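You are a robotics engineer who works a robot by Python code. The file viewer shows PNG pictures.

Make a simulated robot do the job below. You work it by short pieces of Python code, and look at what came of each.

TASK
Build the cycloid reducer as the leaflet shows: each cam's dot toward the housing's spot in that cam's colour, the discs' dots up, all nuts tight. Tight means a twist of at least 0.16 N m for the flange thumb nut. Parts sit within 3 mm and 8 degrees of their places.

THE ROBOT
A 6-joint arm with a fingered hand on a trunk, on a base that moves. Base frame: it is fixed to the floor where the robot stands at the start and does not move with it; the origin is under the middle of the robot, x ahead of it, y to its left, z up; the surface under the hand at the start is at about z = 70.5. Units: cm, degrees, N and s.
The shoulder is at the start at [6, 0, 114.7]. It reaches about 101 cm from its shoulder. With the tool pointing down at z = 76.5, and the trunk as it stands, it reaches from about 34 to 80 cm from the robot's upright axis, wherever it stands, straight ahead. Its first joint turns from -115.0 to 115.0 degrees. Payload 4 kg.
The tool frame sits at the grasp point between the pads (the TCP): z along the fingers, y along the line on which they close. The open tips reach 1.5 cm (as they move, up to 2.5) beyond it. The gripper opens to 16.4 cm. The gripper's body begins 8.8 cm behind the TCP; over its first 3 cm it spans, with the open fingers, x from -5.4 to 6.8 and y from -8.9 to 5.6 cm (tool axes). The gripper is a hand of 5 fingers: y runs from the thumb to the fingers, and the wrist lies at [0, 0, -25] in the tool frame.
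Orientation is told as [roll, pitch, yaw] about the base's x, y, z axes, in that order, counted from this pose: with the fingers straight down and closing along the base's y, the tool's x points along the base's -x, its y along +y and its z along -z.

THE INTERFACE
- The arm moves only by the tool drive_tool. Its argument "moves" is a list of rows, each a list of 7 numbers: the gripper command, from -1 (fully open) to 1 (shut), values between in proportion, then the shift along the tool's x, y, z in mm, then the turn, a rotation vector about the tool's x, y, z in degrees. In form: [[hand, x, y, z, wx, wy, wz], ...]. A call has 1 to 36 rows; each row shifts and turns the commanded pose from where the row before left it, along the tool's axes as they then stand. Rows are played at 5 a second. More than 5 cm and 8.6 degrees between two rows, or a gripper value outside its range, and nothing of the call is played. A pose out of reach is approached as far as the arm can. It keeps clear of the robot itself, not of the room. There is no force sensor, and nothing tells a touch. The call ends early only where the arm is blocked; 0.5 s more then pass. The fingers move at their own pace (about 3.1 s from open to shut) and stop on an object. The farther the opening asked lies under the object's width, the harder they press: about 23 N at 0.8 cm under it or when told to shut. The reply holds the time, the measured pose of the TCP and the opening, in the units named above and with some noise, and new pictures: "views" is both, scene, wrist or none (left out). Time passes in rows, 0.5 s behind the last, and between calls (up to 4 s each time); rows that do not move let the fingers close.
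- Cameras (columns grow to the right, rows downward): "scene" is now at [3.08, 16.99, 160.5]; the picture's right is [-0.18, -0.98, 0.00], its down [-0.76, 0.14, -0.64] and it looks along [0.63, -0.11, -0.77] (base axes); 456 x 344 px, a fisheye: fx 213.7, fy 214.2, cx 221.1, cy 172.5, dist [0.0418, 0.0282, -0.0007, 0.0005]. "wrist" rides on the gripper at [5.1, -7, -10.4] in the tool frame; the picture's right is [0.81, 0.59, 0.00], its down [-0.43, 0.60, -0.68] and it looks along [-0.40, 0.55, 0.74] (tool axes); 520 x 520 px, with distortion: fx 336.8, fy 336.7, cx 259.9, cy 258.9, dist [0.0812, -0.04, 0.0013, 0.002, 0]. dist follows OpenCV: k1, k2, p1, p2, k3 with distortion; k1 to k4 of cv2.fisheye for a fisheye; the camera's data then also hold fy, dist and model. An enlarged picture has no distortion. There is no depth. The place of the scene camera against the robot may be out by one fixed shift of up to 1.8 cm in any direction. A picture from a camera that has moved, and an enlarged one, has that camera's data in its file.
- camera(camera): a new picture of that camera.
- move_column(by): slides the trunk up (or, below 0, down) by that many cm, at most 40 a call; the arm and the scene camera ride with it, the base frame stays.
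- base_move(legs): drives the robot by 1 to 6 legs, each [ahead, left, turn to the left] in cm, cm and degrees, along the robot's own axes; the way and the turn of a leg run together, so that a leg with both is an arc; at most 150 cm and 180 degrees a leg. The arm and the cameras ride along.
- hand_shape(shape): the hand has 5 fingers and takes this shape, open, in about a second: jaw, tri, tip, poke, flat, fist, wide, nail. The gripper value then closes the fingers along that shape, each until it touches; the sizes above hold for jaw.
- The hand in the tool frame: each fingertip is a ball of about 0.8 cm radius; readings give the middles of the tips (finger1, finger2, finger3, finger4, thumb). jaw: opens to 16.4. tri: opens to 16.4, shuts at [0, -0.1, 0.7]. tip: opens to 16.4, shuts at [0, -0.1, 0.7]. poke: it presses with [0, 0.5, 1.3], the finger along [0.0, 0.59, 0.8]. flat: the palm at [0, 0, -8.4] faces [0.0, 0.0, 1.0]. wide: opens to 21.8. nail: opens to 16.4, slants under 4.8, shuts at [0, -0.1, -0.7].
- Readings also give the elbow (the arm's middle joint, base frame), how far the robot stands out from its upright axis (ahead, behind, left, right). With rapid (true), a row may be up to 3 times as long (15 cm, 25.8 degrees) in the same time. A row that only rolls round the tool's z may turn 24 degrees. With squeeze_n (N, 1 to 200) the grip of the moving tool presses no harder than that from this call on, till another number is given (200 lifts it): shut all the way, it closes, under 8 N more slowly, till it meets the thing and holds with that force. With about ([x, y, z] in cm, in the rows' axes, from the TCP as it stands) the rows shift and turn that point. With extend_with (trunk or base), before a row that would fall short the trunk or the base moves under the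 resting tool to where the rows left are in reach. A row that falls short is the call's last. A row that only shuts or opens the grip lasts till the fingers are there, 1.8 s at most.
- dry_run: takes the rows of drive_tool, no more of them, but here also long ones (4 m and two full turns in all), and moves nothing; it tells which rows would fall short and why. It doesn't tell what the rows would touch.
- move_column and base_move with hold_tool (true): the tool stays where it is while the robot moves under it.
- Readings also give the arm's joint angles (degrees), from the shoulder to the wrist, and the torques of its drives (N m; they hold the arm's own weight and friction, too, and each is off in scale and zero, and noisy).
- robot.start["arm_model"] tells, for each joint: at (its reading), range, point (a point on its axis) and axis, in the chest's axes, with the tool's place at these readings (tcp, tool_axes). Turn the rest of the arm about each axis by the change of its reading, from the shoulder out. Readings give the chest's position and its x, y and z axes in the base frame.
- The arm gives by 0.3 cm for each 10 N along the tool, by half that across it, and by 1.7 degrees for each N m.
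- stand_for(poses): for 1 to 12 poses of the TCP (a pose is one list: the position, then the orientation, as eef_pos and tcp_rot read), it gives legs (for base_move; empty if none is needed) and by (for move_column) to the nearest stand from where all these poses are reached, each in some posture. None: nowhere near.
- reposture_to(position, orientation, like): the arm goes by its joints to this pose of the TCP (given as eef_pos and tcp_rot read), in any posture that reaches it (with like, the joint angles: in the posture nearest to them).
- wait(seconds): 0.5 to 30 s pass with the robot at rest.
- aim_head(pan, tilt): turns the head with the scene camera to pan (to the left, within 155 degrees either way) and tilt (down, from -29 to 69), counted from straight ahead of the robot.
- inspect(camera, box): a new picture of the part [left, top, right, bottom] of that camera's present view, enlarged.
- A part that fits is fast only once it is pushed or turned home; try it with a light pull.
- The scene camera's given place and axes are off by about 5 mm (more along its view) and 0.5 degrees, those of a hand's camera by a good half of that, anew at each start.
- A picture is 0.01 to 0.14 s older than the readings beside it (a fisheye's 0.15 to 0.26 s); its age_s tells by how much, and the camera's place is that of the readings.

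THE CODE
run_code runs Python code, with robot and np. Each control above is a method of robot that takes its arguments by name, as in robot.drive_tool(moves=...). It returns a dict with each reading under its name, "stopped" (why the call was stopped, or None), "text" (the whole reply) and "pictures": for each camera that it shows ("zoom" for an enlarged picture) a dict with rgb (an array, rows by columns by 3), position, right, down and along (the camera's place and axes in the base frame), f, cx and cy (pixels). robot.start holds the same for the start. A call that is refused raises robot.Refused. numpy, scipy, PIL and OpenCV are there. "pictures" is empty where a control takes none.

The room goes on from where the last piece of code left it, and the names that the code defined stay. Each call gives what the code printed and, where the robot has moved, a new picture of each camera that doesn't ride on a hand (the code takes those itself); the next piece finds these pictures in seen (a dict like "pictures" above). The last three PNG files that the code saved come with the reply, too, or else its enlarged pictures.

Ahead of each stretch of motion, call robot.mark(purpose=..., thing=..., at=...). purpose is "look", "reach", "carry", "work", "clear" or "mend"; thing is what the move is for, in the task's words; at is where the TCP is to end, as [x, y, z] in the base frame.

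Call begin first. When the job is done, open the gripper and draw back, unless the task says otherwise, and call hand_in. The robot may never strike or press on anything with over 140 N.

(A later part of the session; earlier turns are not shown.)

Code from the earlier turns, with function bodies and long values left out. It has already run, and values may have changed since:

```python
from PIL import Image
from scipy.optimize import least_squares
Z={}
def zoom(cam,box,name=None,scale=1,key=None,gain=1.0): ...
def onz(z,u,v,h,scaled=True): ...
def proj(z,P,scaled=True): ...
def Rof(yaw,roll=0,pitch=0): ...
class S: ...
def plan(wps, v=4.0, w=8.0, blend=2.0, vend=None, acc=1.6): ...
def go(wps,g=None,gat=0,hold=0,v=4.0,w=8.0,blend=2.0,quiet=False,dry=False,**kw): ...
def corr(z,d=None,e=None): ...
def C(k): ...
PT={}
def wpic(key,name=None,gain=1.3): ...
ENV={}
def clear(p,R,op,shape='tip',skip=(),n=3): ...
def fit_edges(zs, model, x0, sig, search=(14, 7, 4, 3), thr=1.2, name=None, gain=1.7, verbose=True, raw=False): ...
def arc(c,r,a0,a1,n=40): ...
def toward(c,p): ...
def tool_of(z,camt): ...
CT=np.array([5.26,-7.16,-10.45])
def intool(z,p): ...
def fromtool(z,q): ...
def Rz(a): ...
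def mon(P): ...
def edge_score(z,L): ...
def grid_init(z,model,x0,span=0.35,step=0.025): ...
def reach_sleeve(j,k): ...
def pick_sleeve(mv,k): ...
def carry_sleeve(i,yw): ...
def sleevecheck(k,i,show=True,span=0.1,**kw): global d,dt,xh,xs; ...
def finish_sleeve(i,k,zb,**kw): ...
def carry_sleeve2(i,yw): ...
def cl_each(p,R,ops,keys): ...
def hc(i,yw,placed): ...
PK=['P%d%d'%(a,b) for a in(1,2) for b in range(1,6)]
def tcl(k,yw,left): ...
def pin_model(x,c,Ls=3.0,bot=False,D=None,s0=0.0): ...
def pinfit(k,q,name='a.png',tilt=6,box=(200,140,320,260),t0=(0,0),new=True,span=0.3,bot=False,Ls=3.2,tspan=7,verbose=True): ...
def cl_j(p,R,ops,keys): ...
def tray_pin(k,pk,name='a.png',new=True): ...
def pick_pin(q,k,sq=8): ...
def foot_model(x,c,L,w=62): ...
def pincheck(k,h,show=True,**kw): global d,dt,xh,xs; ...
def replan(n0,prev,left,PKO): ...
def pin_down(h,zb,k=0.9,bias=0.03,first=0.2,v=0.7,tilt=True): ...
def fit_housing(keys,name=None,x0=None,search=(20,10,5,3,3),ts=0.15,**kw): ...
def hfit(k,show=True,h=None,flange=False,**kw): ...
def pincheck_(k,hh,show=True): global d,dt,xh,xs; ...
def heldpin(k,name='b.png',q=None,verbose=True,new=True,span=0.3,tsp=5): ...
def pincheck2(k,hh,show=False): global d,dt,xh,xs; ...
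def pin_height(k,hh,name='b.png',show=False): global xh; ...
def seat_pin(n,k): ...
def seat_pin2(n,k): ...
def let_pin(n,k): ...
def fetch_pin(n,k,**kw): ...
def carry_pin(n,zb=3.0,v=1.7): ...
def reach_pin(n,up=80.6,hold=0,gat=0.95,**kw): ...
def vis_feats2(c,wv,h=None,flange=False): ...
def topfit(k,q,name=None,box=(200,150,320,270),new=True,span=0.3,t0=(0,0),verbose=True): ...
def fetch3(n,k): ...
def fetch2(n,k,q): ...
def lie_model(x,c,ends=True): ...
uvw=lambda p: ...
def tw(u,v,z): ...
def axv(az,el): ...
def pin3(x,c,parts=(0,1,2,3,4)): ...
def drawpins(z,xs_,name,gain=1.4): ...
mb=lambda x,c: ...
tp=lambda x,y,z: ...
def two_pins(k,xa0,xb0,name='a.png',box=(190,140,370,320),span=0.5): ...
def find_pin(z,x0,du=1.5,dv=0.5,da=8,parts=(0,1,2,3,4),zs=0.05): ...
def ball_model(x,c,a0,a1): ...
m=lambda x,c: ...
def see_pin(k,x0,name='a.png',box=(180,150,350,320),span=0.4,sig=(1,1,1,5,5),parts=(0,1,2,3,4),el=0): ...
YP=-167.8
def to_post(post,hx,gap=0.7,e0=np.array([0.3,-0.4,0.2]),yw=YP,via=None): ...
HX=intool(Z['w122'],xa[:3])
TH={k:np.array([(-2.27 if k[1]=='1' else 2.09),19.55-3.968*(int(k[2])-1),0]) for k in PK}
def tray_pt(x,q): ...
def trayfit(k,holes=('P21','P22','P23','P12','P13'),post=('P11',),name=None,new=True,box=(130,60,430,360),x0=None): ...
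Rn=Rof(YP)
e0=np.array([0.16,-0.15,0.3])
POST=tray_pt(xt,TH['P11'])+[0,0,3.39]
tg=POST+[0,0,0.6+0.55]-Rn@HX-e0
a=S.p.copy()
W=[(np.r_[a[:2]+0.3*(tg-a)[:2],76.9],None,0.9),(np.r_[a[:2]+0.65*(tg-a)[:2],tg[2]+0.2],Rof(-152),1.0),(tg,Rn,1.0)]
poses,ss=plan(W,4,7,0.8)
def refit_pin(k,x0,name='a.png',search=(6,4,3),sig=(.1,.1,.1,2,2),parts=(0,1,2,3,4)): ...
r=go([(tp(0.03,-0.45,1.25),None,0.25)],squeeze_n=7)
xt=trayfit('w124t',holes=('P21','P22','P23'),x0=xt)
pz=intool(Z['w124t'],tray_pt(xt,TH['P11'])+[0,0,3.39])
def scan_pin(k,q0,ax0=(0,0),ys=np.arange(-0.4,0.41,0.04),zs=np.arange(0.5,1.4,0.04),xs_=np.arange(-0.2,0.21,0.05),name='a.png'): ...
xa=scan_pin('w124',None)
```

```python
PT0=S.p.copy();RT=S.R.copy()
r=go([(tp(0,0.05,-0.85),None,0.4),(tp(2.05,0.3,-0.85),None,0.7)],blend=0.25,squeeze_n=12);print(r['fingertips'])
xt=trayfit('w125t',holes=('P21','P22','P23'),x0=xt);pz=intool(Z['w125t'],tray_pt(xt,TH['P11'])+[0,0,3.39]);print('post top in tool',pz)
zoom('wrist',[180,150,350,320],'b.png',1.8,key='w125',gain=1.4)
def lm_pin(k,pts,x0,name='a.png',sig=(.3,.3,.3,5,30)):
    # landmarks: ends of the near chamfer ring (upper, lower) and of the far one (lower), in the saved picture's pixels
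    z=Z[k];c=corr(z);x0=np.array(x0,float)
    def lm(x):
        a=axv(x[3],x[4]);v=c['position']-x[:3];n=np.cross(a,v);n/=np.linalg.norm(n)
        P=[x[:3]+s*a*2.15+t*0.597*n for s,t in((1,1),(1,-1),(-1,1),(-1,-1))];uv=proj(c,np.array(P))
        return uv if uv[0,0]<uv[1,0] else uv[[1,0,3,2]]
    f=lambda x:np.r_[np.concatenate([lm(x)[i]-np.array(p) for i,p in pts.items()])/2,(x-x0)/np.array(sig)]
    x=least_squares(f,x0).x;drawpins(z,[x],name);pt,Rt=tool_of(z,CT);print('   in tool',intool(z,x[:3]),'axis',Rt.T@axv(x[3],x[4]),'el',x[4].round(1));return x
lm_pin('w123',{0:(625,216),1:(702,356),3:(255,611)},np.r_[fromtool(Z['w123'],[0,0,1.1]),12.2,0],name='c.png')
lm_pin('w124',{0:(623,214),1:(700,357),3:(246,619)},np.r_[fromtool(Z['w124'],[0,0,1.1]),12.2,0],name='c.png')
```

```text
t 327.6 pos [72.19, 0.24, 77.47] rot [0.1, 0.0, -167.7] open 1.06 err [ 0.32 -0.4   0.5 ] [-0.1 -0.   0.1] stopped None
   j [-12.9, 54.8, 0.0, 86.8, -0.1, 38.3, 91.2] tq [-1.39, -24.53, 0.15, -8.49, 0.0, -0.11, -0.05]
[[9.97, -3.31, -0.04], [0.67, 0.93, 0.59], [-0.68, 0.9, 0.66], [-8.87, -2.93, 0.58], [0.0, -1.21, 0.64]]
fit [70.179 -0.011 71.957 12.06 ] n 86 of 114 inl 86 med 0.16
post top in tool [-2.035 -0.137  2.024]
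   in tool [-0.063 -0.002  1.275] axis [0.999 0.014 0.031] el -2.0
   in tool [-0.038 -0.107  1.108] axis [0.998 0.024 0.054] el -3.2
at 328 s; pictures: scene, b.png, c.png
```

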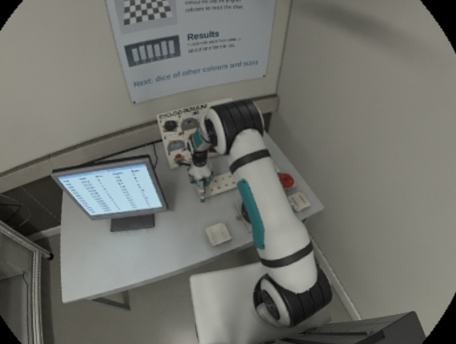

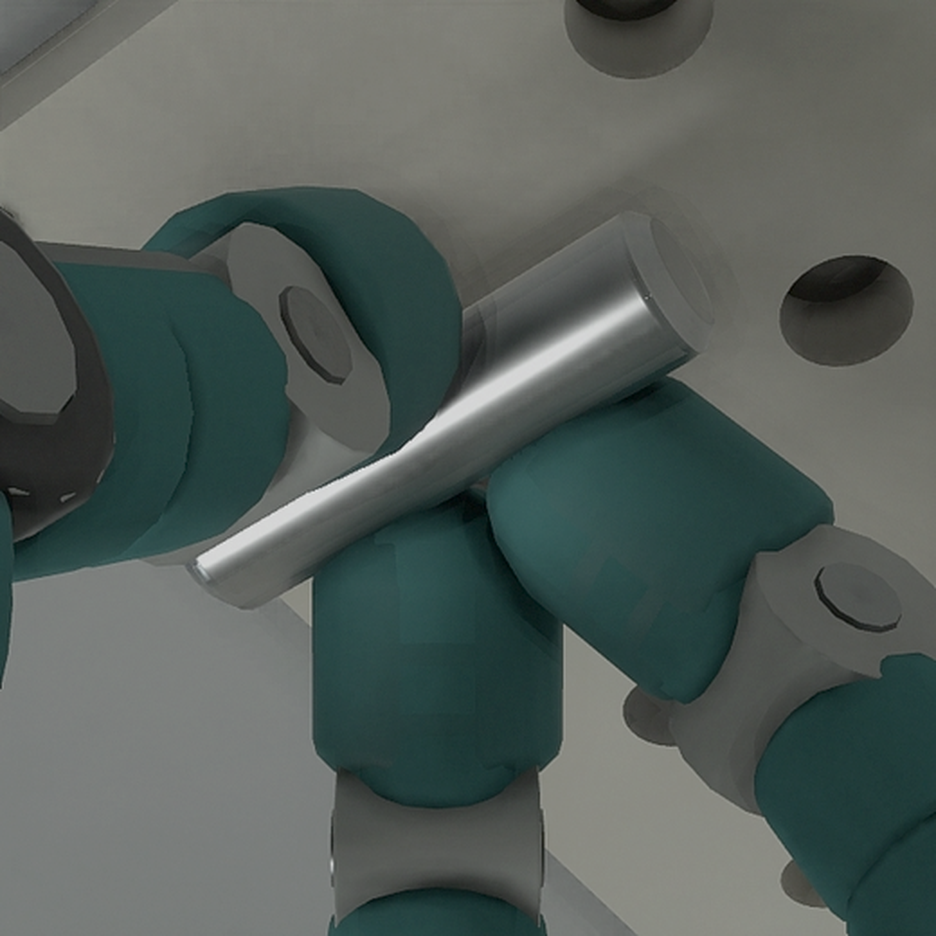

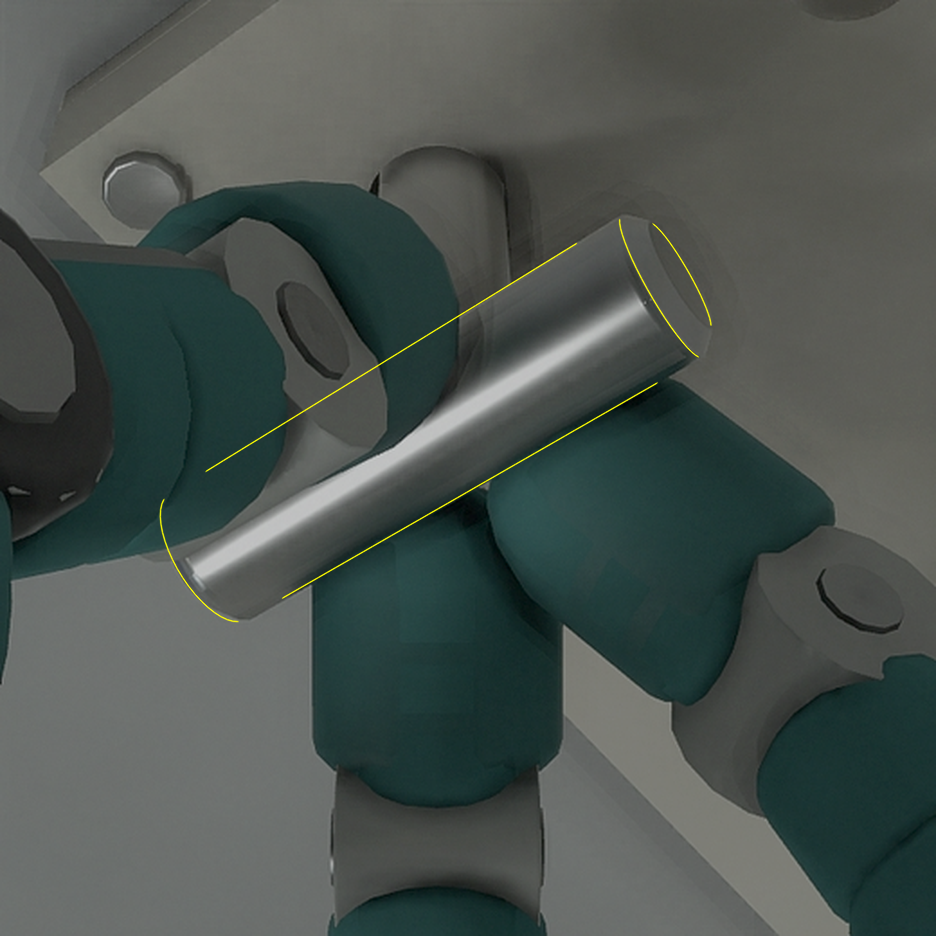

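```python
PT0=S.p.copy();RT=S.R.copy()
r=go([(tp(-2.1,-0.05,0.0),None,0.7),(tp(-2.1,-0.05,0.3),None,0.3)],blend=0.15);print(r['fingertips'])
xt=trayfit('w126t',holes=('P21','P22','P23'),x0=xt);pz=intool(Z['w126t'],tray_pt(xt,TH['P11'])+[0,0,3.39]);print('post top in tool',pz)
if abs(pz[0])<0.35 and abs(pz[1])<0.3:
    r=go([(S.p+S.R@[0,0,pz[2]-1.8+0.75],None,0.2)],squeeze_n=3);print(r['fingertips'])
    xt=trayfit('w127t',holes=('P21','P22','P23'),x0=xt);pz=intool(Z['w127t'],tray_pt(xt,TH['P11'])+[0,0,3.39]);print('post top in tool',pz)
zoom('wrist',[180,150,350,320],'b.png',1.8,key='w127',gain=1.4)
```

```text
t 329.0 pos [69.83, -0.17, 77.07] rot [0.1, 0.0, -167.7] open 1.07 err [ 0.03 -0.42  0.4 ] [-0.1 -0.   0.1] stopped None
   j [-13.1, 52.7, 0.0, 91.9, -0.1, 35.2, 91.4] tq [-1.3, -22.66, 0.22, -7.6, 0.02, 0.05, -0.08]
[[9.97, -3.31, -0.04], [0.67, 0.93, 0.59], [-0.68, 0.9, 0.66], [-8.87, -2.93, 0.58], [0.0, -1.21, 0.64]]
fit [70.158 -0.212 72.011 11.951] n 96 of 114 inl 94 med 0.13
post top in tool [ 0.167 -0.037  1.672]
t 330.2 pos [70.04, -0.11, 76.81] rot [0.1, 0.1, -167.7] open 1.05 err [ 0.24 -0.36  0.76] [-0.1 -0.1  0.1] stopped None
   j [-13.0, 53.2, 0.0, 91.3, 0.0, 35.2, 91.2] tq [-0.92, -16.73, 0.27, -5.22, 0.0, -0.35, -0.12]
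[[10.05, -3.28, -0.08], [0.82, 1.03, 0.67], [-0.8, 1.02, 0.63], [-9.65, -3.17, 0.09], [-0.06, -1.3, 0.64]]
fit [70.159 -0.097 71.969 11.989] n 113 of 114 inl 113 med 0.18
post top in tool [ 0.023 -0.085  1.486]
at 330 s; pictures: scene, b.png
```

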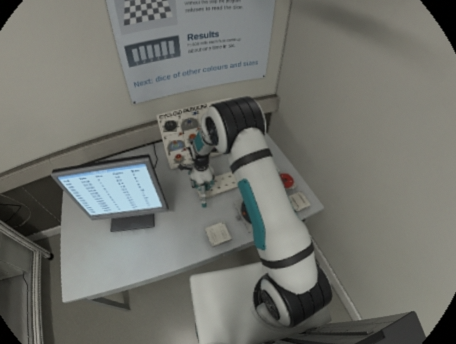

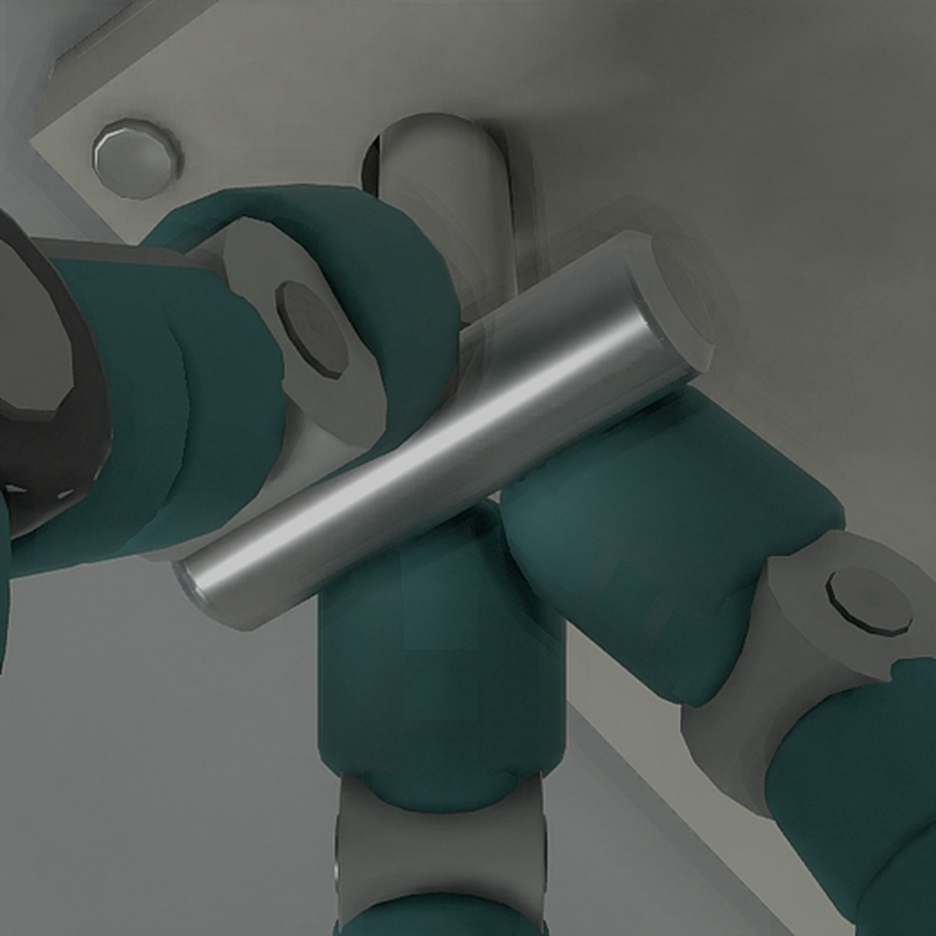

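```python
r=go([(S.p+S.R@[0,0,0.15],None,0.2)]);print(r['fingertips'])
xt=trayfit('w128t',holes=('P21','P22','P23'),x0=xt);pz=intool(Z['w128t'],tray_pt(xt,TH['P11'])+[0,0,3.39]);print('post top in tool',pz)
zoom('wrist',[180,150,350,320],'a.png',1.8,key='w128',gain=1.4)
PT0=S.p.copy();RT=S.R.copy()
r=go([(tp(0,0,-0.4),None,0.15),(tp(0,0,-1.1),None,0.4),(tp(1.95,-0.05,-1.1),None,0.7)],blend=0.15,squeeze_n=11);print(r['fingertips'])
xt=trayfit('w129t',holes=('P21','P22','P23'),x0=xt);pz=intool(Z['w129t'],tray_pt(xt,TH['P11'])+[0,0,3.39]);print('post top in tool',pz)
zoom('wrist',[180,150,350,320],'b.png',1.8,key='w129',gain=1.4)
```

```text
t 330.9 pos [69.97, -0.19, 76.3] rot [0.1, 0.0, -167.7] open 1.06 err [ 0.17 -0.44  0.4 ] [-0.1 -0.   0.1] stopped None
   j [-13.0, 53.8, 0.0, 91.3, -0.1, 34.8, 91.3] tq [-1.14, -24.16, 0.23, -7.33, -0.04, -0.08, -0.09]
[[10.05, -3.28, -0.08], [0.86, 1.09, 0.63], [-0.85, 1.04, 0.48], [-10.07, -3.29, -0.13], [0.0, -1.2, 0.67]]
fit [70.177  0.017 72.012 12.056] n 108 of 114 inl 106 med 0.15
post top in tool [ 0.128 -0.086  0.855]
t 333.0 pos [71.99, 0.34, 77.27] rot [0.1, 0.0, -167.7] open 0.22 err [ 0.29 -0.37  0.27] [-0.1 -0.   0.1] stopped None
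   j [-13.1, 54.8, 0.0, 86.9, -0.1, 38.2, 91.4] tq [-1.16, -25.17, 0.18, -7.77, 0.07, -0.07, -0.11]
[[10.66, -3.44, -0.57], [0.62, 0.38, 0.63], [-0.61, 0.39, 0.61], [-10.62, -3.52, -0.54], [0.01, -0.58, 0.43]]
fit [70.222 -0.044 71.824 12.053] n 104 of 114 inl 104 med 0.15
post top in tool [-2.007  0.021  1.961]
at 333 s; pictures: scene, a.png, b.png
```

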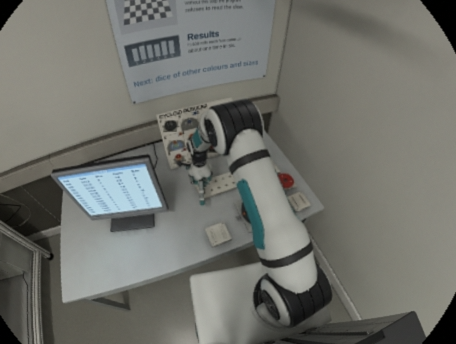

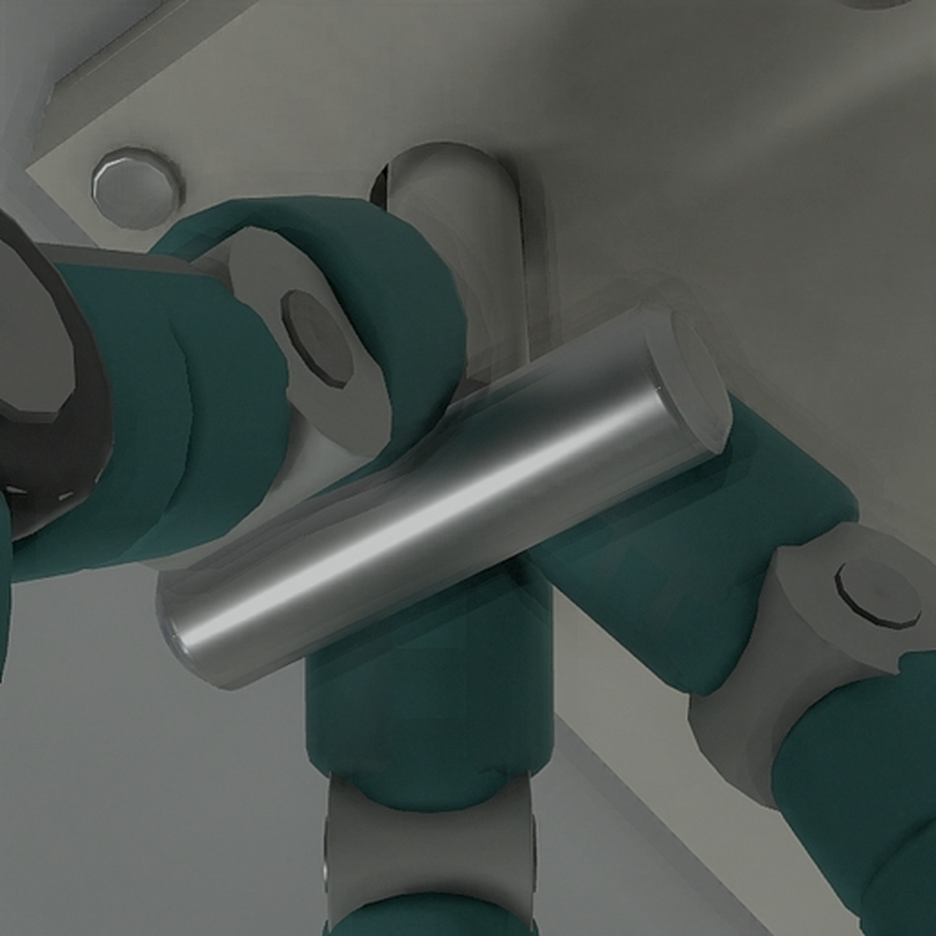

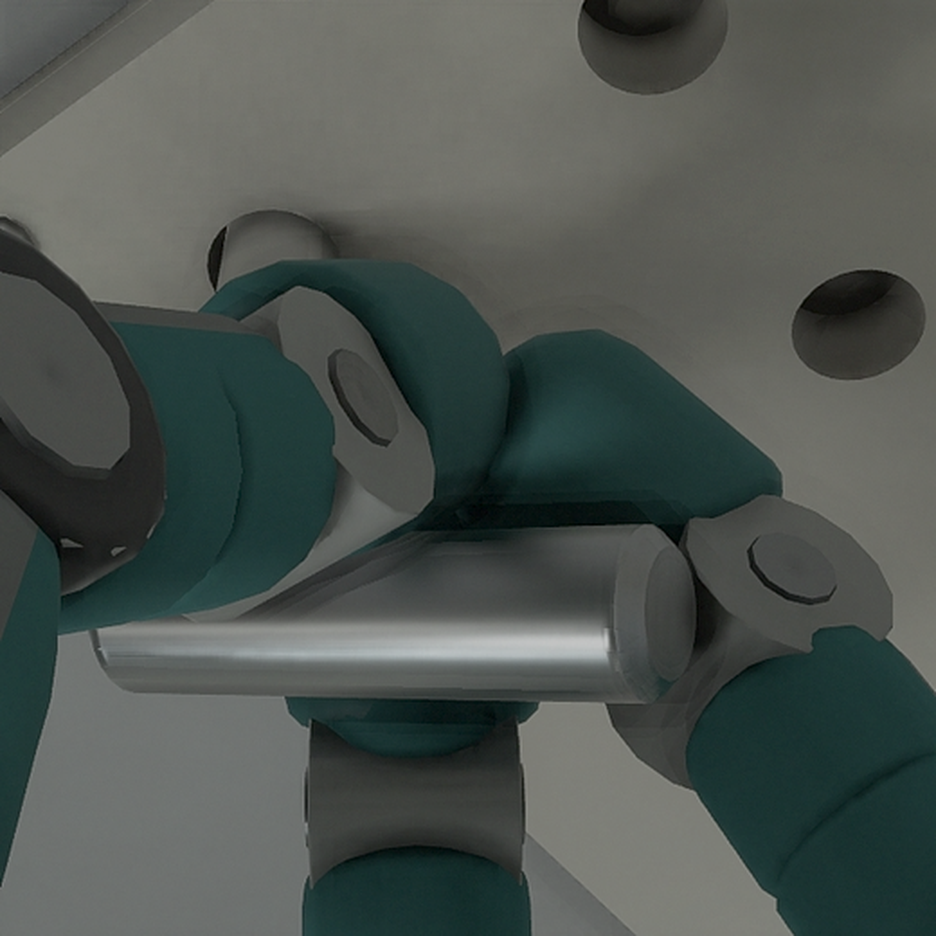

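```python
z=zoom('wrist',[170,190,350,370],'b.png',1.8,key='w130',gain=1.5)
z=Z['w129'];pt,Rt=tool_of(z,CT);a=Rt@[0.81,0.59,0]
x=lm_pin('w129',{0:(640,523),1:(640,703),3:(135,692)},np.r_[fromtool(z,[0,0,-1]),np.degrees(np.arctan2(a[1],a[0])),0],name='c.png',sig=(1,1,1,30,30))
x=refit_pin('w129',x,name='a.png',sig=(.3,.3,.3,5,5),search=(5,3,3))
zoom('scene',[188,165,226,203],'c.png',2,gain=1.4)
```

```text
in tool [-0.84   0.704  0.216] axis [0.587 0.757 0.286] el -16.8
fit [ 71.563  -0.448  77.024 -38.924 -15.779] n 55 of 140 inl 37 med 0.75
   in tool [-0.789  0.694  0.144] axis [0.606 0.749 0.268]
at 333 s; pictures: b.png, a.png, c.png
```

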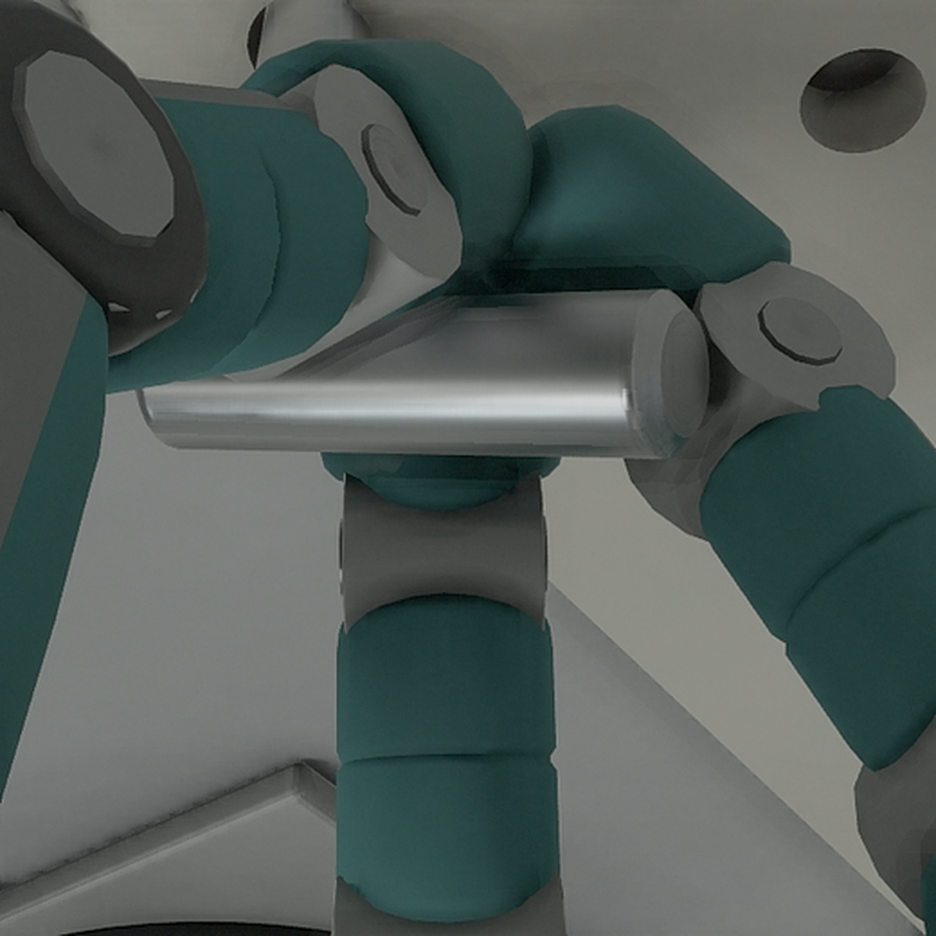

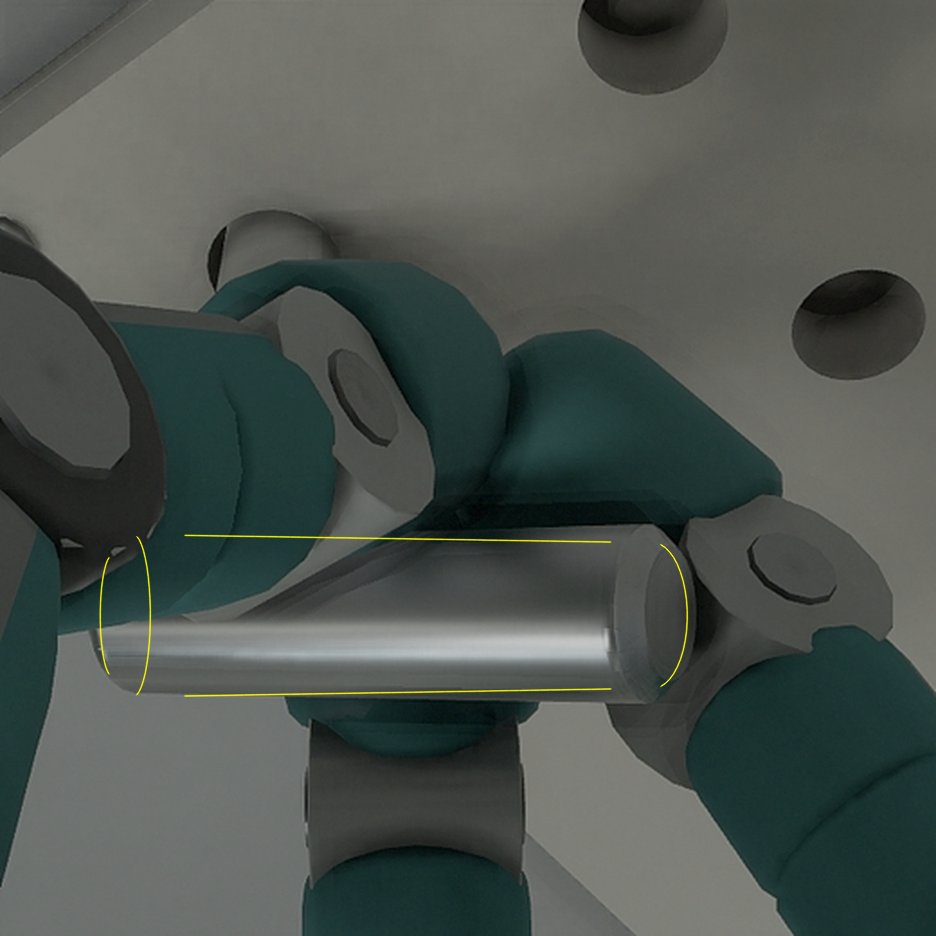

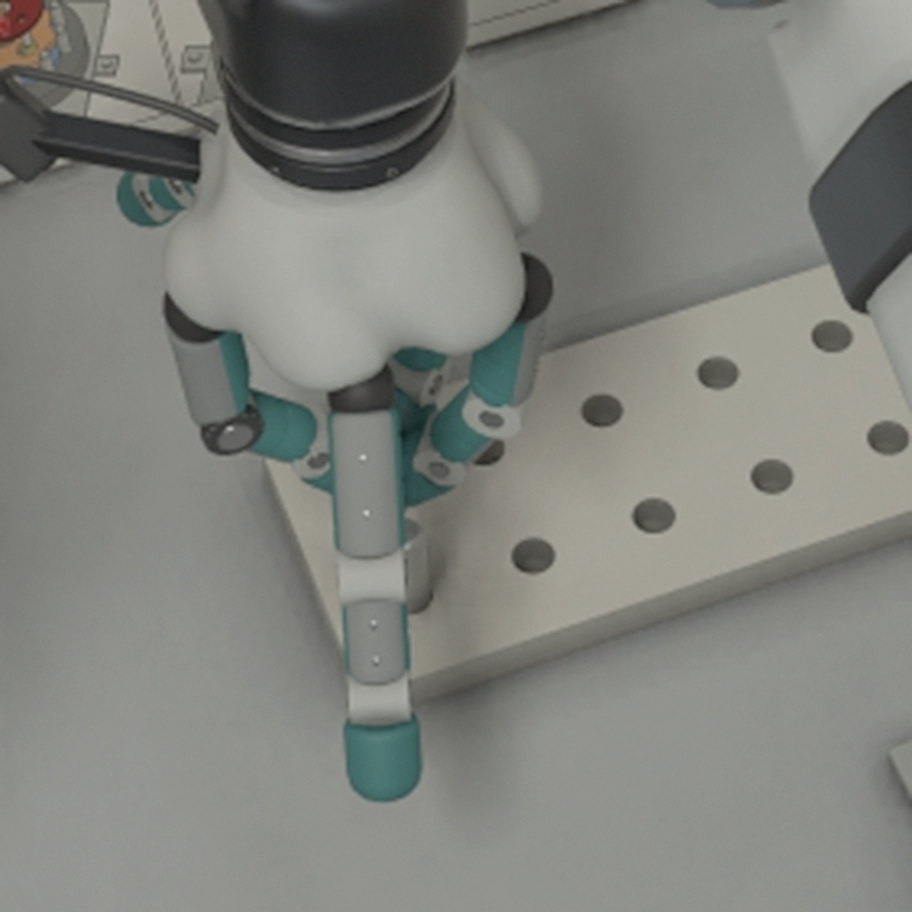

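```python
def lm_pin(k,pts,x0,name='a.png',sig=(.3,.3,.3,5,30)):
    z=Z[k];c=corr(z);x0=np.array(x0,float)
    def lm(x):
        a=axv(x[3],x[4]);v=c['position']-x[:3];n=np.cross(a,v);n/=np.linalg.norm(n)
        P=[x[:3]+s*a*2.15+t*0.597*n for s,t in((1,1),(1,-1),(-1,1),(-1,-1))];uv=proj(c,np.array(P))
        return uv if uv[0].sum()<uv[1].sum() else uv[[1,0,3,2]]
    f=lambda x:np.r_[np.concatenate([lm(x)[i]-np.array(p) for i,p in pts.items()])/2,(x-x0)/np.array(sig)]
    x=least_squares(f,x0).x;drawpins(z,[x],name);pt,Rt=tool_of(z,CT);print('   in tool',intool(z,x[:3]),'axis',Rt.T@axv(x[3],x[4]),'el',x[4].round(1));return x
x=lm_pin('w129',{0:(645,523),1:(645,703),3:(135,692)},np.r_[fromtool(z,[0,0,-1]),np.degrees(np.arctan2(a[1],a[0])),0],name='c.png',sig=(1,1,1,30,30))
x=refit_pin('w129',x,name='a.png',sig=(.3,.3,.3,5,5),search=(5,3,3))
```

```text
in tool [-0.541 -0.053 -0.648] axis [ 0.903  0.234 -0.36 ] el 20.9
fit [71.664  0.275 77.774 -2.461 20.605] n 89 of 140 inl 82 med 0.13
   in tool [-0.541  0.007 -0.605] axis [ 0.904  0.235 -0.356]
at 333 s; pictures: c.png, a.png
```

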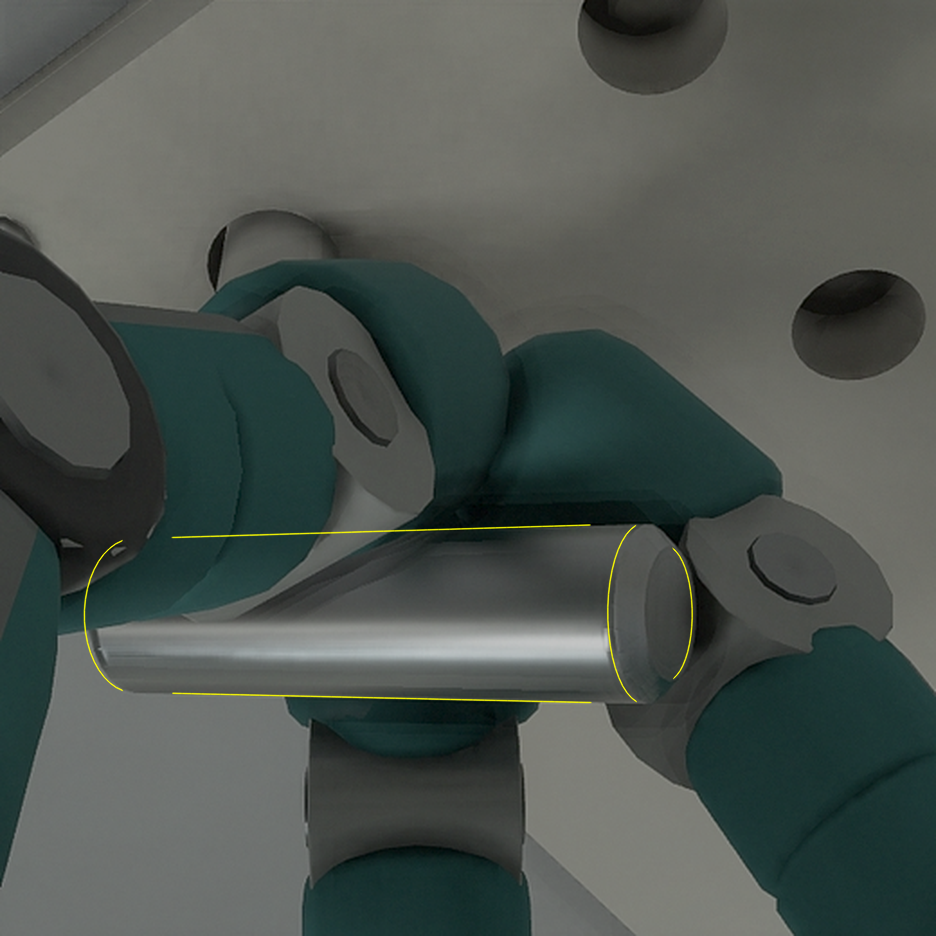

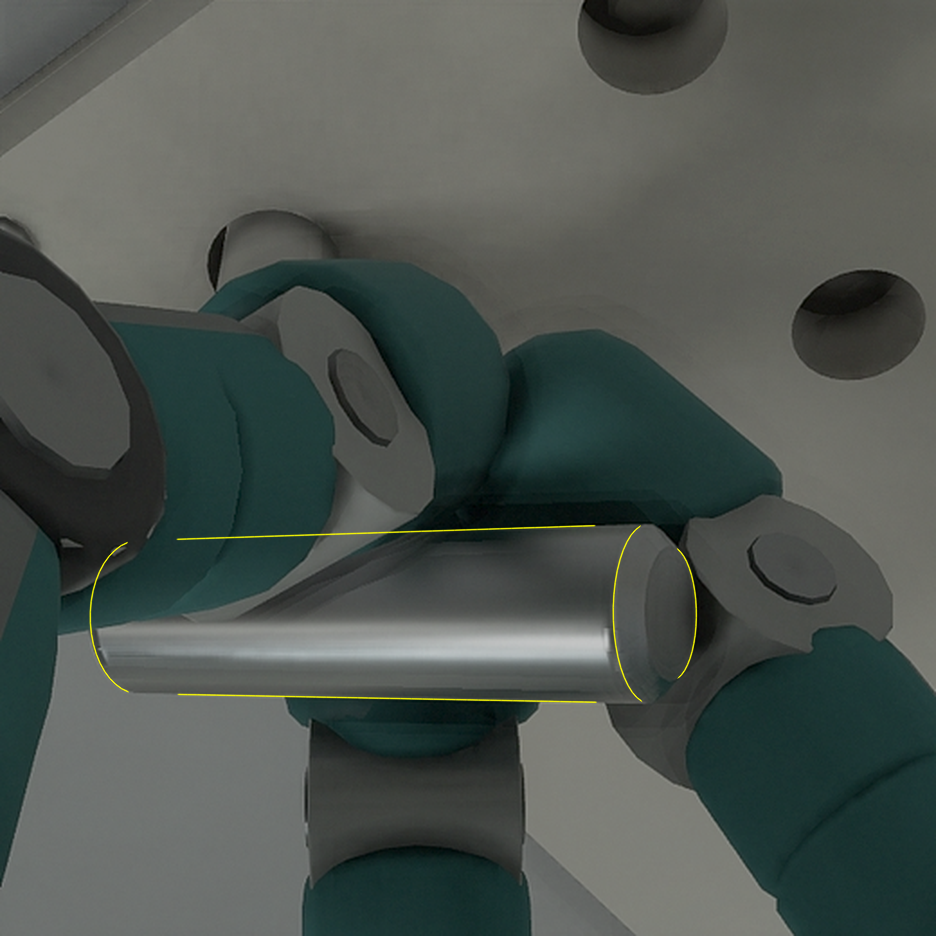

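```python
robot.mark(purpose='mend',thing='dropped ring pin',at=tw(0.4,16.8,73.8).tolist())
PT0=S.p.copy();RT=S.R.copy()
r=go([(tp(0.5,2.0,0.1),None,0.5),(tp(0.7,2.75,1.2),None,0.5),(tp(0.7,2.75,3.45),None,0.5)],blend=0.5);print(r['fingertips'])
zoom('wrist',[170,170,350,350],'a.png',1.8,key='w131',gain=1.4)
xt=trayfit('w131t',holes=('P21','P22'),post=(),x0=xt,box=(130,60,480,410));print('tray z in tool',intool(Z['w131t'],tray_pt(xt,TH['P22'])))
```

```text
t 335.8 pos [73.15, -2.31, 73.93] rot [0.1, 0.0, -167.7] open 0.0 err [ 0.19 -0.48  0.38] [-0.1 -0.   0.1] stopped None
   j [-10.3, 59.6, 0.0, 83.6, -0.1, 36.7, 88.6] tq [-1.04, -25.11, 0.24, -7.85, 0.09, 0.07, -0.14]
[[8.99, -2.9, 0.46], [0.64, 0.38, 0.65], [-0.57, 0.33, 0.69], [-8.96, -2.88, 0.51], [0.04, -0.61, 0.51]]
fit [70.307 -0.203 71.903 11.935] n 48 of 60 inl 48 med 0.12
tray z in tool [1.839 1.108 1.937]
at 336 s; pictures: scene, a.png
```

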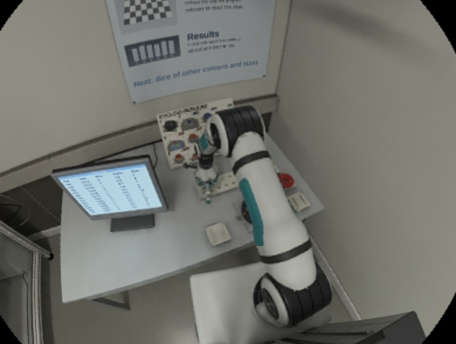

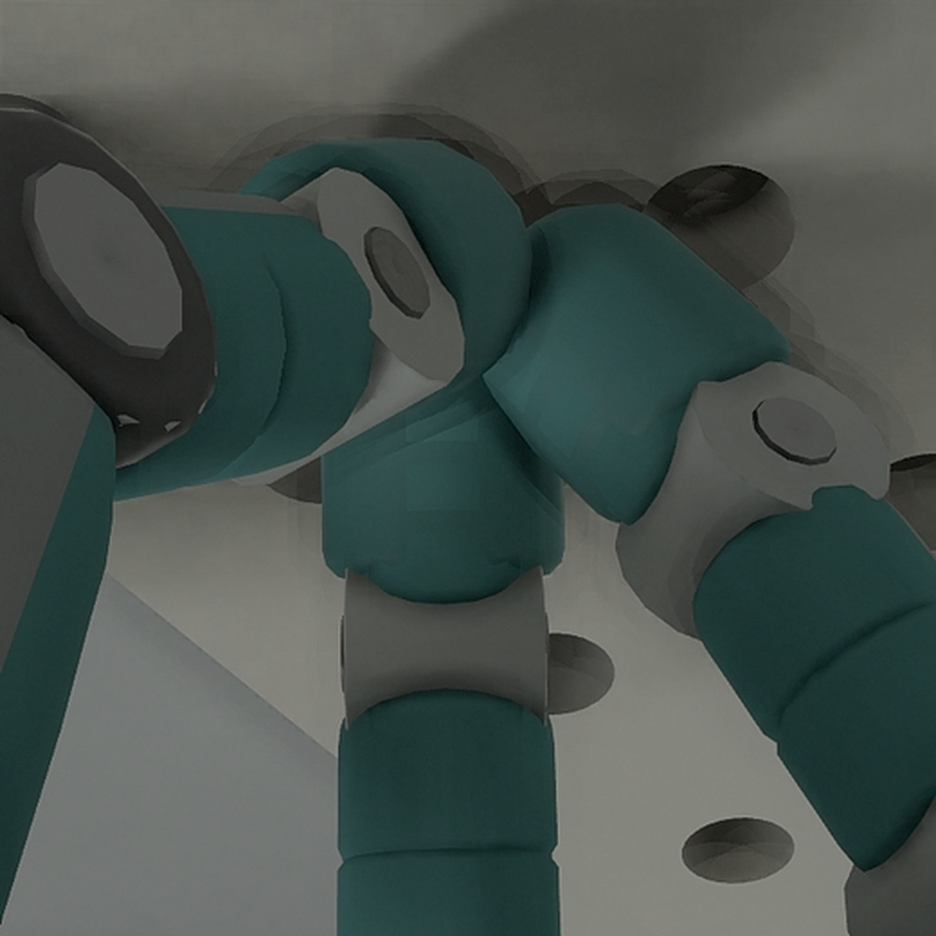

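```python
z=zoom('scene',[165,150,275,240],'a.png',2.2,key='s132',gain=1.3)
wpic('w132f','c.png')
```

```text
at 336 s; pictures: a.png, c.png
```

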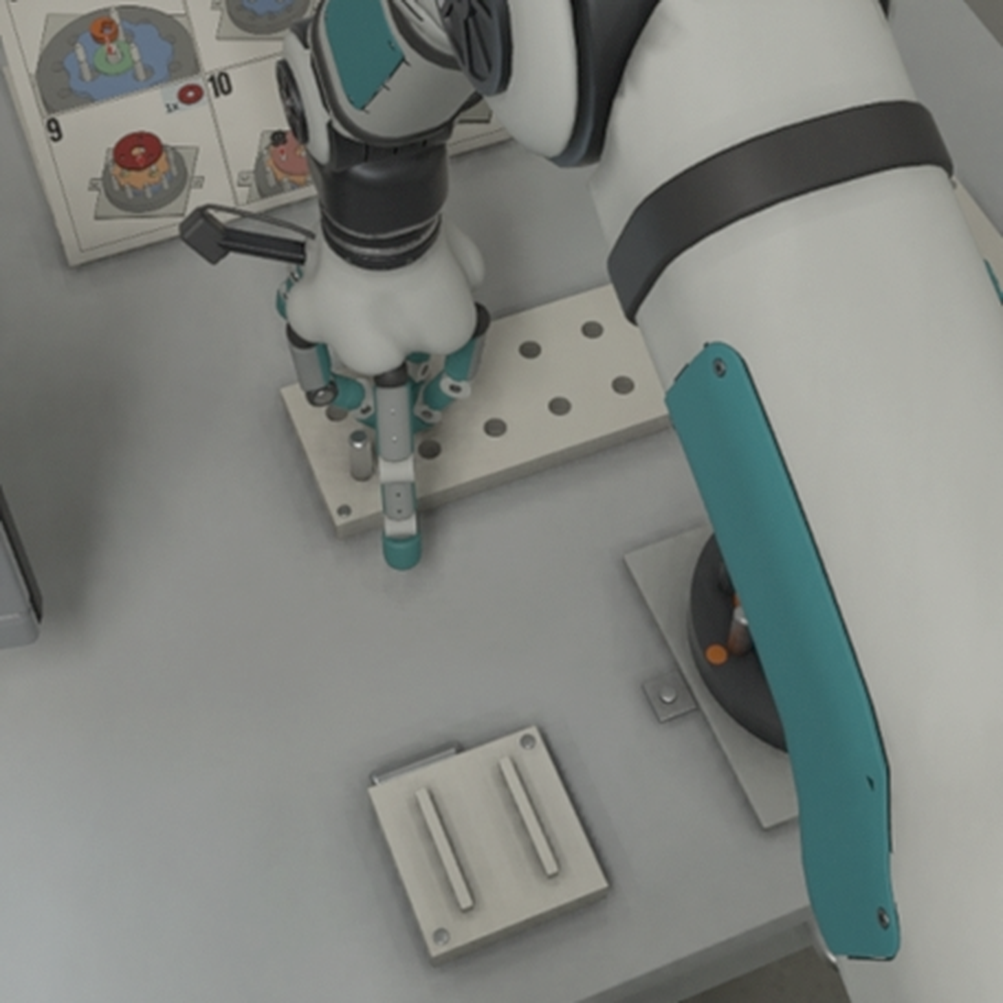

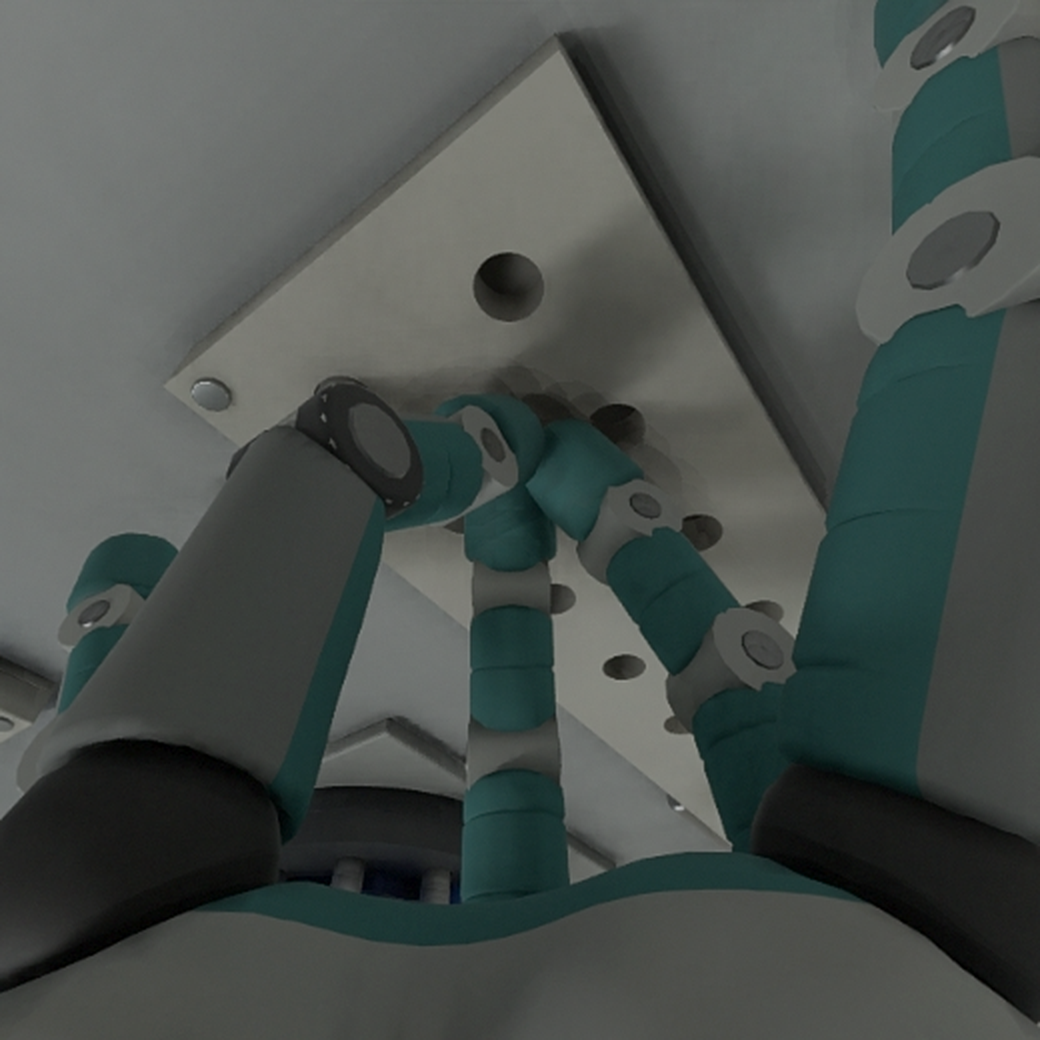

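```python
c=C('s132');offs=np.mean([onz(c,*uv,72.0)-PT[k_] for k_,uv in(('P12',(430,449)),('P13',(495,427)),('P14',(560,406)))],0)*[1,1,0]-[0.1,0,0];print(offs)
for nm,uv,h in(('A1',(372,779),71.4),('A2',(460,747),71.4),('c1',(367,789),72.0),('c2',(535,726),72.0),('c3',(609,883),72.0),('c4',(430,957),72.0),('r1a',(421,790),72.5),('r1b',(467,905),72.5),('r2a',(505,759),72.5),('r2b',(552,872),72.5),('edge',(680,955),70.45)):
    print(nm,uvw(onz(c,*uv,h)-offs))
print([ (k,uvw(ENV[k][1]),ENV[k][2:]) for k in('bstand','ostand')])
```

```text
[ 0.071 -0.052 -0.   ]
A1 [-19.3   25.18]
A2 [-19.37  20.5 ]
c1 [-19.97  25.65]
c2 [-20.01  16.67]
c3 [-28.86  16.56]
c4 [-28.91  25.72]
r1a [-21.25  23.27]
r1b [-27.45  23.29]
r2a [-21.31  18.84]
r2b [-27.51  18.95]
edge [-32.79  14.57]
Traceback (most recent call last):
  File "code181", line 4, in <module>
    print([ (k,uvw(ENV[k][1]),ENV[k][2:]) for k in('bstand','ostand')])
               ~~~^^^^^^^^^^^
  File "code154", line 19, in <lambda>
    uvw=lambda p:np.array([(p-T0)@U,(p-T0)@Vv]).round(2)
                            ~^~~
ValueError: operands could not be broadcast together with shapes (2,) (3,)
at 336 s; pictures: none, as the robot has not moved
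```

```python
import inspect as _i, time
names=[k for k,v in list(globals().items()) if callable(v) and hasattr(v,'__code__') and v.__code__.co_filename==go.__code__.co_filename or (callable(v) and hasattr(v,'__code__') and v.__globals__ is globals())]
out=[]
for k in names:
    f=globals()[k]
    try: out.append(k+str(_i.signature(f)))
    except Exception as e: pass
print('; '.join(out))
print([k for k in vars(S)])
```

```text
zoom(cam, box, name=None, scale=1, key=None, gain=1.0); ray(z, u, v, scaled=True); onz(z, u, v, h, scaled=True); tri(*rays); proj(z, P, scaled=True); C(k); Rof(yaw, roll=0, pitch=0); rpy(R); gv(op); rows_of(poses, gs); report(r, quiet=False); play(poses, gs, quiet=False, **kw); plan(wps, v=4.0, w=8.0, blend=2.0, vend=None, acc=1.6); go(wps, g=None, gat=0, hold=0, v=4.0, w=8.0, blend=2.0, quiet=False, dry=False, **kw); grip(g, n=1, **kw); toolcam(z, r=None); inplane(t, u, v, ang, off); add(key, **pts); vid(z); corr(z, d=None, e=None); normxy(z, u, v); bundle(extra=None, verbose=True, sp=0.05, sr=0.07); flat(X, cw); wpic(key, name=None, gain=1.3); Rread(r); canvas(z, gain=1.4); poly(im, z, P, col=(255, 255, 0), closed=True); circ(c, r, n=72, R=array([[1., 0., 0.],
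       [0., 1., 0.],
       [0., 0., 1.]])); ball(z, c, r); f(z, c, r); fitc(P); finger(r, zt=0.6, ang=None); handballs(op, shape='tip'); sd(o, P); clear(p, R, op, shape='tip', skip=(), n=3); err(); prep(z); fit_edges(zs, model, x0, sig, search=(14, 7, 4, 3), thr=1.2, name=None, gain=1.7, verbose=True, raw=False); dirv(a); arc(c, r, a0, a1, n=40); line(a, b, n=12, m=0.08); toward(c, p); tiltR(a, b); cam_model(x, c, A=None, D=None); mk(model, z, p); housing_model(x, c, D=None, holes=range(0, 10), studs=(0, 1, 2), shaft=True, rim=True, spots=(0, 1), A=None, near=False); fit_housing(keys, name=None, x0=None, search=(20, 10, 5, 3, 3), ts=0.15, **kw); cam_rel(xc, xh); camcheck(k, name='b.png', show=True); incam(z, p); cyc(t, rp, ph=0); disc_model(x, c, A=None, D=None, ph=0, low=True); fit_disc(keys, p, a, ph=0, name=None, tilt=0.3, search=(20, 10, 5, 3, 3), low=True); tool_of(z, camt); intool(z, p); fromtool(z, q); yaw_of(z); wrap(a, m=360); disccheck(k, ph=0, show=True, **kw); Rz(a); basemove(legs, **kw); ring_model(x, A, ro, ri, th); ringfit(k, p, name='a.png', dims=(2.1, 0.88, 0.4), tilt=3, box=(170, 150, 350, 330), search=(25, 12, 6, 3, 3)); hfit(k, show=True, h=None, flange=False, **kw); rel(p, xh); m(x, c); armpts(b, hs, tcp); mon(P); armclear(b, hs, tcp); column(by, **kw); camfit(k, q, a, name='a.png', box=(190, 150, 330, 290), tilt=8, search=(25, 14, 7, 4, 3), new=True); sync(lag=(0, 0, 0.2)); heightat(c, u, v, pxy); cor(xh, s, t, a=0.5, b=0.65); tube_model(x, c, ro, ri, L, A, rt=None, ch=0.0, bot=True, Lside=None); sleevefit(k, q, name='a.png', tilt=6, box=(200, 150, 320, 270), t0=(0, 0), new=True, span=0.3, zsig=1); edge_score(z, L); grid_init(z, model, x0, span=0.35, step=0.025); held_axis(z, x); upright(yw, ax); tilt_of(z, ax); sleevecheck(k, i, show=True, span=0.1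, **kw); correct(d, dt, dz, lever, k=0.9, v=0.8, first=0.4, hold=0, quiet=False); sleeve_height(k, i, name='b.png', box=None, **kw); reach_sleeve(j, k); pick_sleeve(mv, k); carry_sleeve(i, yw); finish_sleeve(i, k, zb, **kw); carry_sleeve2(i, yw); cl_each(p, R, ops, keys); hc(i, yw, placed); tcl(k, yw, left); pin_model(x, c, Ls=3.0, bot=False, D=None, s0=0.0); reach_pin(n, up=80.6, hold=0, gat=0.95, **kw); pinfit(k, q, name='a.png', tilt=6, box=(200, 140, 320, 260), t0=(0, 0), new=True, span=0.3, bot=False, Ls=3.2, tspan=7, verbose=True); pick_pin(q, k, sq=8); carry_pin(n, zb=3.0, v=1.7); lie_model(x, c, ends=True); cl_j(p, R, ops, keys); tray_pin(k, pk, name='a.png', new=True); topfit(k, q, name=None, box=(200, 150, 320, 270), new=True, span=0.3, t0=(0, 0), verbose=True); foot_model(x, c, L, w=62); heldpin(k, name='b.png', q=None, verbose=True, new=True, span=0.3, tsp=5); pincheck(k, h, show=True, **kw); replan(n0, prev, left, PKO); pin_down(h, zb, k=0.9, bias=0.03, first=0.2, v=0.7, tilt=True); pincheck2(k, hh, show=False); pin_height(k, hh, name='b.png', show=False); vis_feats(c, wv, h=None, flange=False); fetch_pin(n, k, **kw); pincheck_(k, hh, show=True); seat_pin(n, k); seat_pin2(n, k); let_pin(n, k); fetch2(n, k, q); _vf(c, wv, h=None, flange=False); vis_feats2(c, wv, h=None, flange=False); fetch3(n, k); uvw(p); tw(u, v, z); axv(az, el); pin3(x, c, parts=(0, 1, 2, 3, 4)); drawpins(z, xs_, name, gain=1.4); mb(x, c); tp(x, y, z); two_pins(k, xa0, xb0, name='a.png', box=(190, 140, 370, 320), span=0.5); find_pin(z, x0, du=1.5, dv=0.5, da=8, parts=(0, 1, 2, 3, 4), zs=0.05); ball_model(x, c, a0, a1); see_pin(k, x0, name='a.png', box=(180, 150, 350, 320), span=0.4, sig=(1, 1, 1, 5, 5), parts=(0, 1, 2, 3, 4), el=0); to_post(post, hx, gap=0.7, e0=array([ 0.3, -0.4,  0.2]),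 yw=-167.8, via=None); tray_pt(x, q); trayfit(k, holes=('P21', 'P22', 'P23', 'P12', 'P13'), post=('P11',), name=None, new=True, box=(130, 60, 430, 360), x0=None); refit_pin(k, x0, name='a.png', search=(6, 4, 3), sig=(0.1, 0.1, 0.1, 2, 2), parts=(0, 1, 2, 3, 4)); scan_pin(k, q0, ax0=(0, 0), ys=array([-0.4 , -0.36, -0.32, -0.28, -0.24, -0.2 , -0.16, -0.12, -0.08, -0.04, -0.  ,  0.04,  0.08,  0.12,  0.16,  0.2 ,  0.24,  0.28,  0.32,  0.36,  0.4 ]), zs=array([0.5 , 0.54, 0.58, 0.62, 0.66, 0.7 , 0.74, 0.78, 0.82, 0.86, 0.9 , 0.94, 0.98, 1.02, 1.06, 1.1 , 1.14, 1.18, 1.22, 1.26, 1.3 , 1.34, 1.38]), xs_=array([-0.2 , -0.15, -0.1 , -0.05, -0.  ,  0.05,  0.1 ,  0.15,  0.2 ]), name='a.png'); lm_pin(k, pts, x0, name='a.png', sig=(0.3, 0.3, 0.3, 5, 30))
['__module__', '__firstlineno__', '__static_attributes__', '__dict__', '__weakref__', '__doc__', 'p', 'R', 'g', 'last', 'log', 'e', 'held', 'helda', 'ax']
at 336 s; pictures: none, as the robot has not moved
```

```python
s=robot.camera(camera='scene');Image.fromarray(s['pictures']['scene']['rgb']).resize((912,688),Image.LANCZOS).save('a.png')
w=robot.camera(camera='wrist');Image.fromarray(w['pictures']['wrist']['rgb']).resize((780,780),Image.LANCZOS).save('b.png')
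z=zoom('scene',[150,110,330,290],'c.png',1.5,key='s133')
print(s['text'][:900])
```

```text
taken
at 336 s; pictures: a.png, b.png, c.png
```

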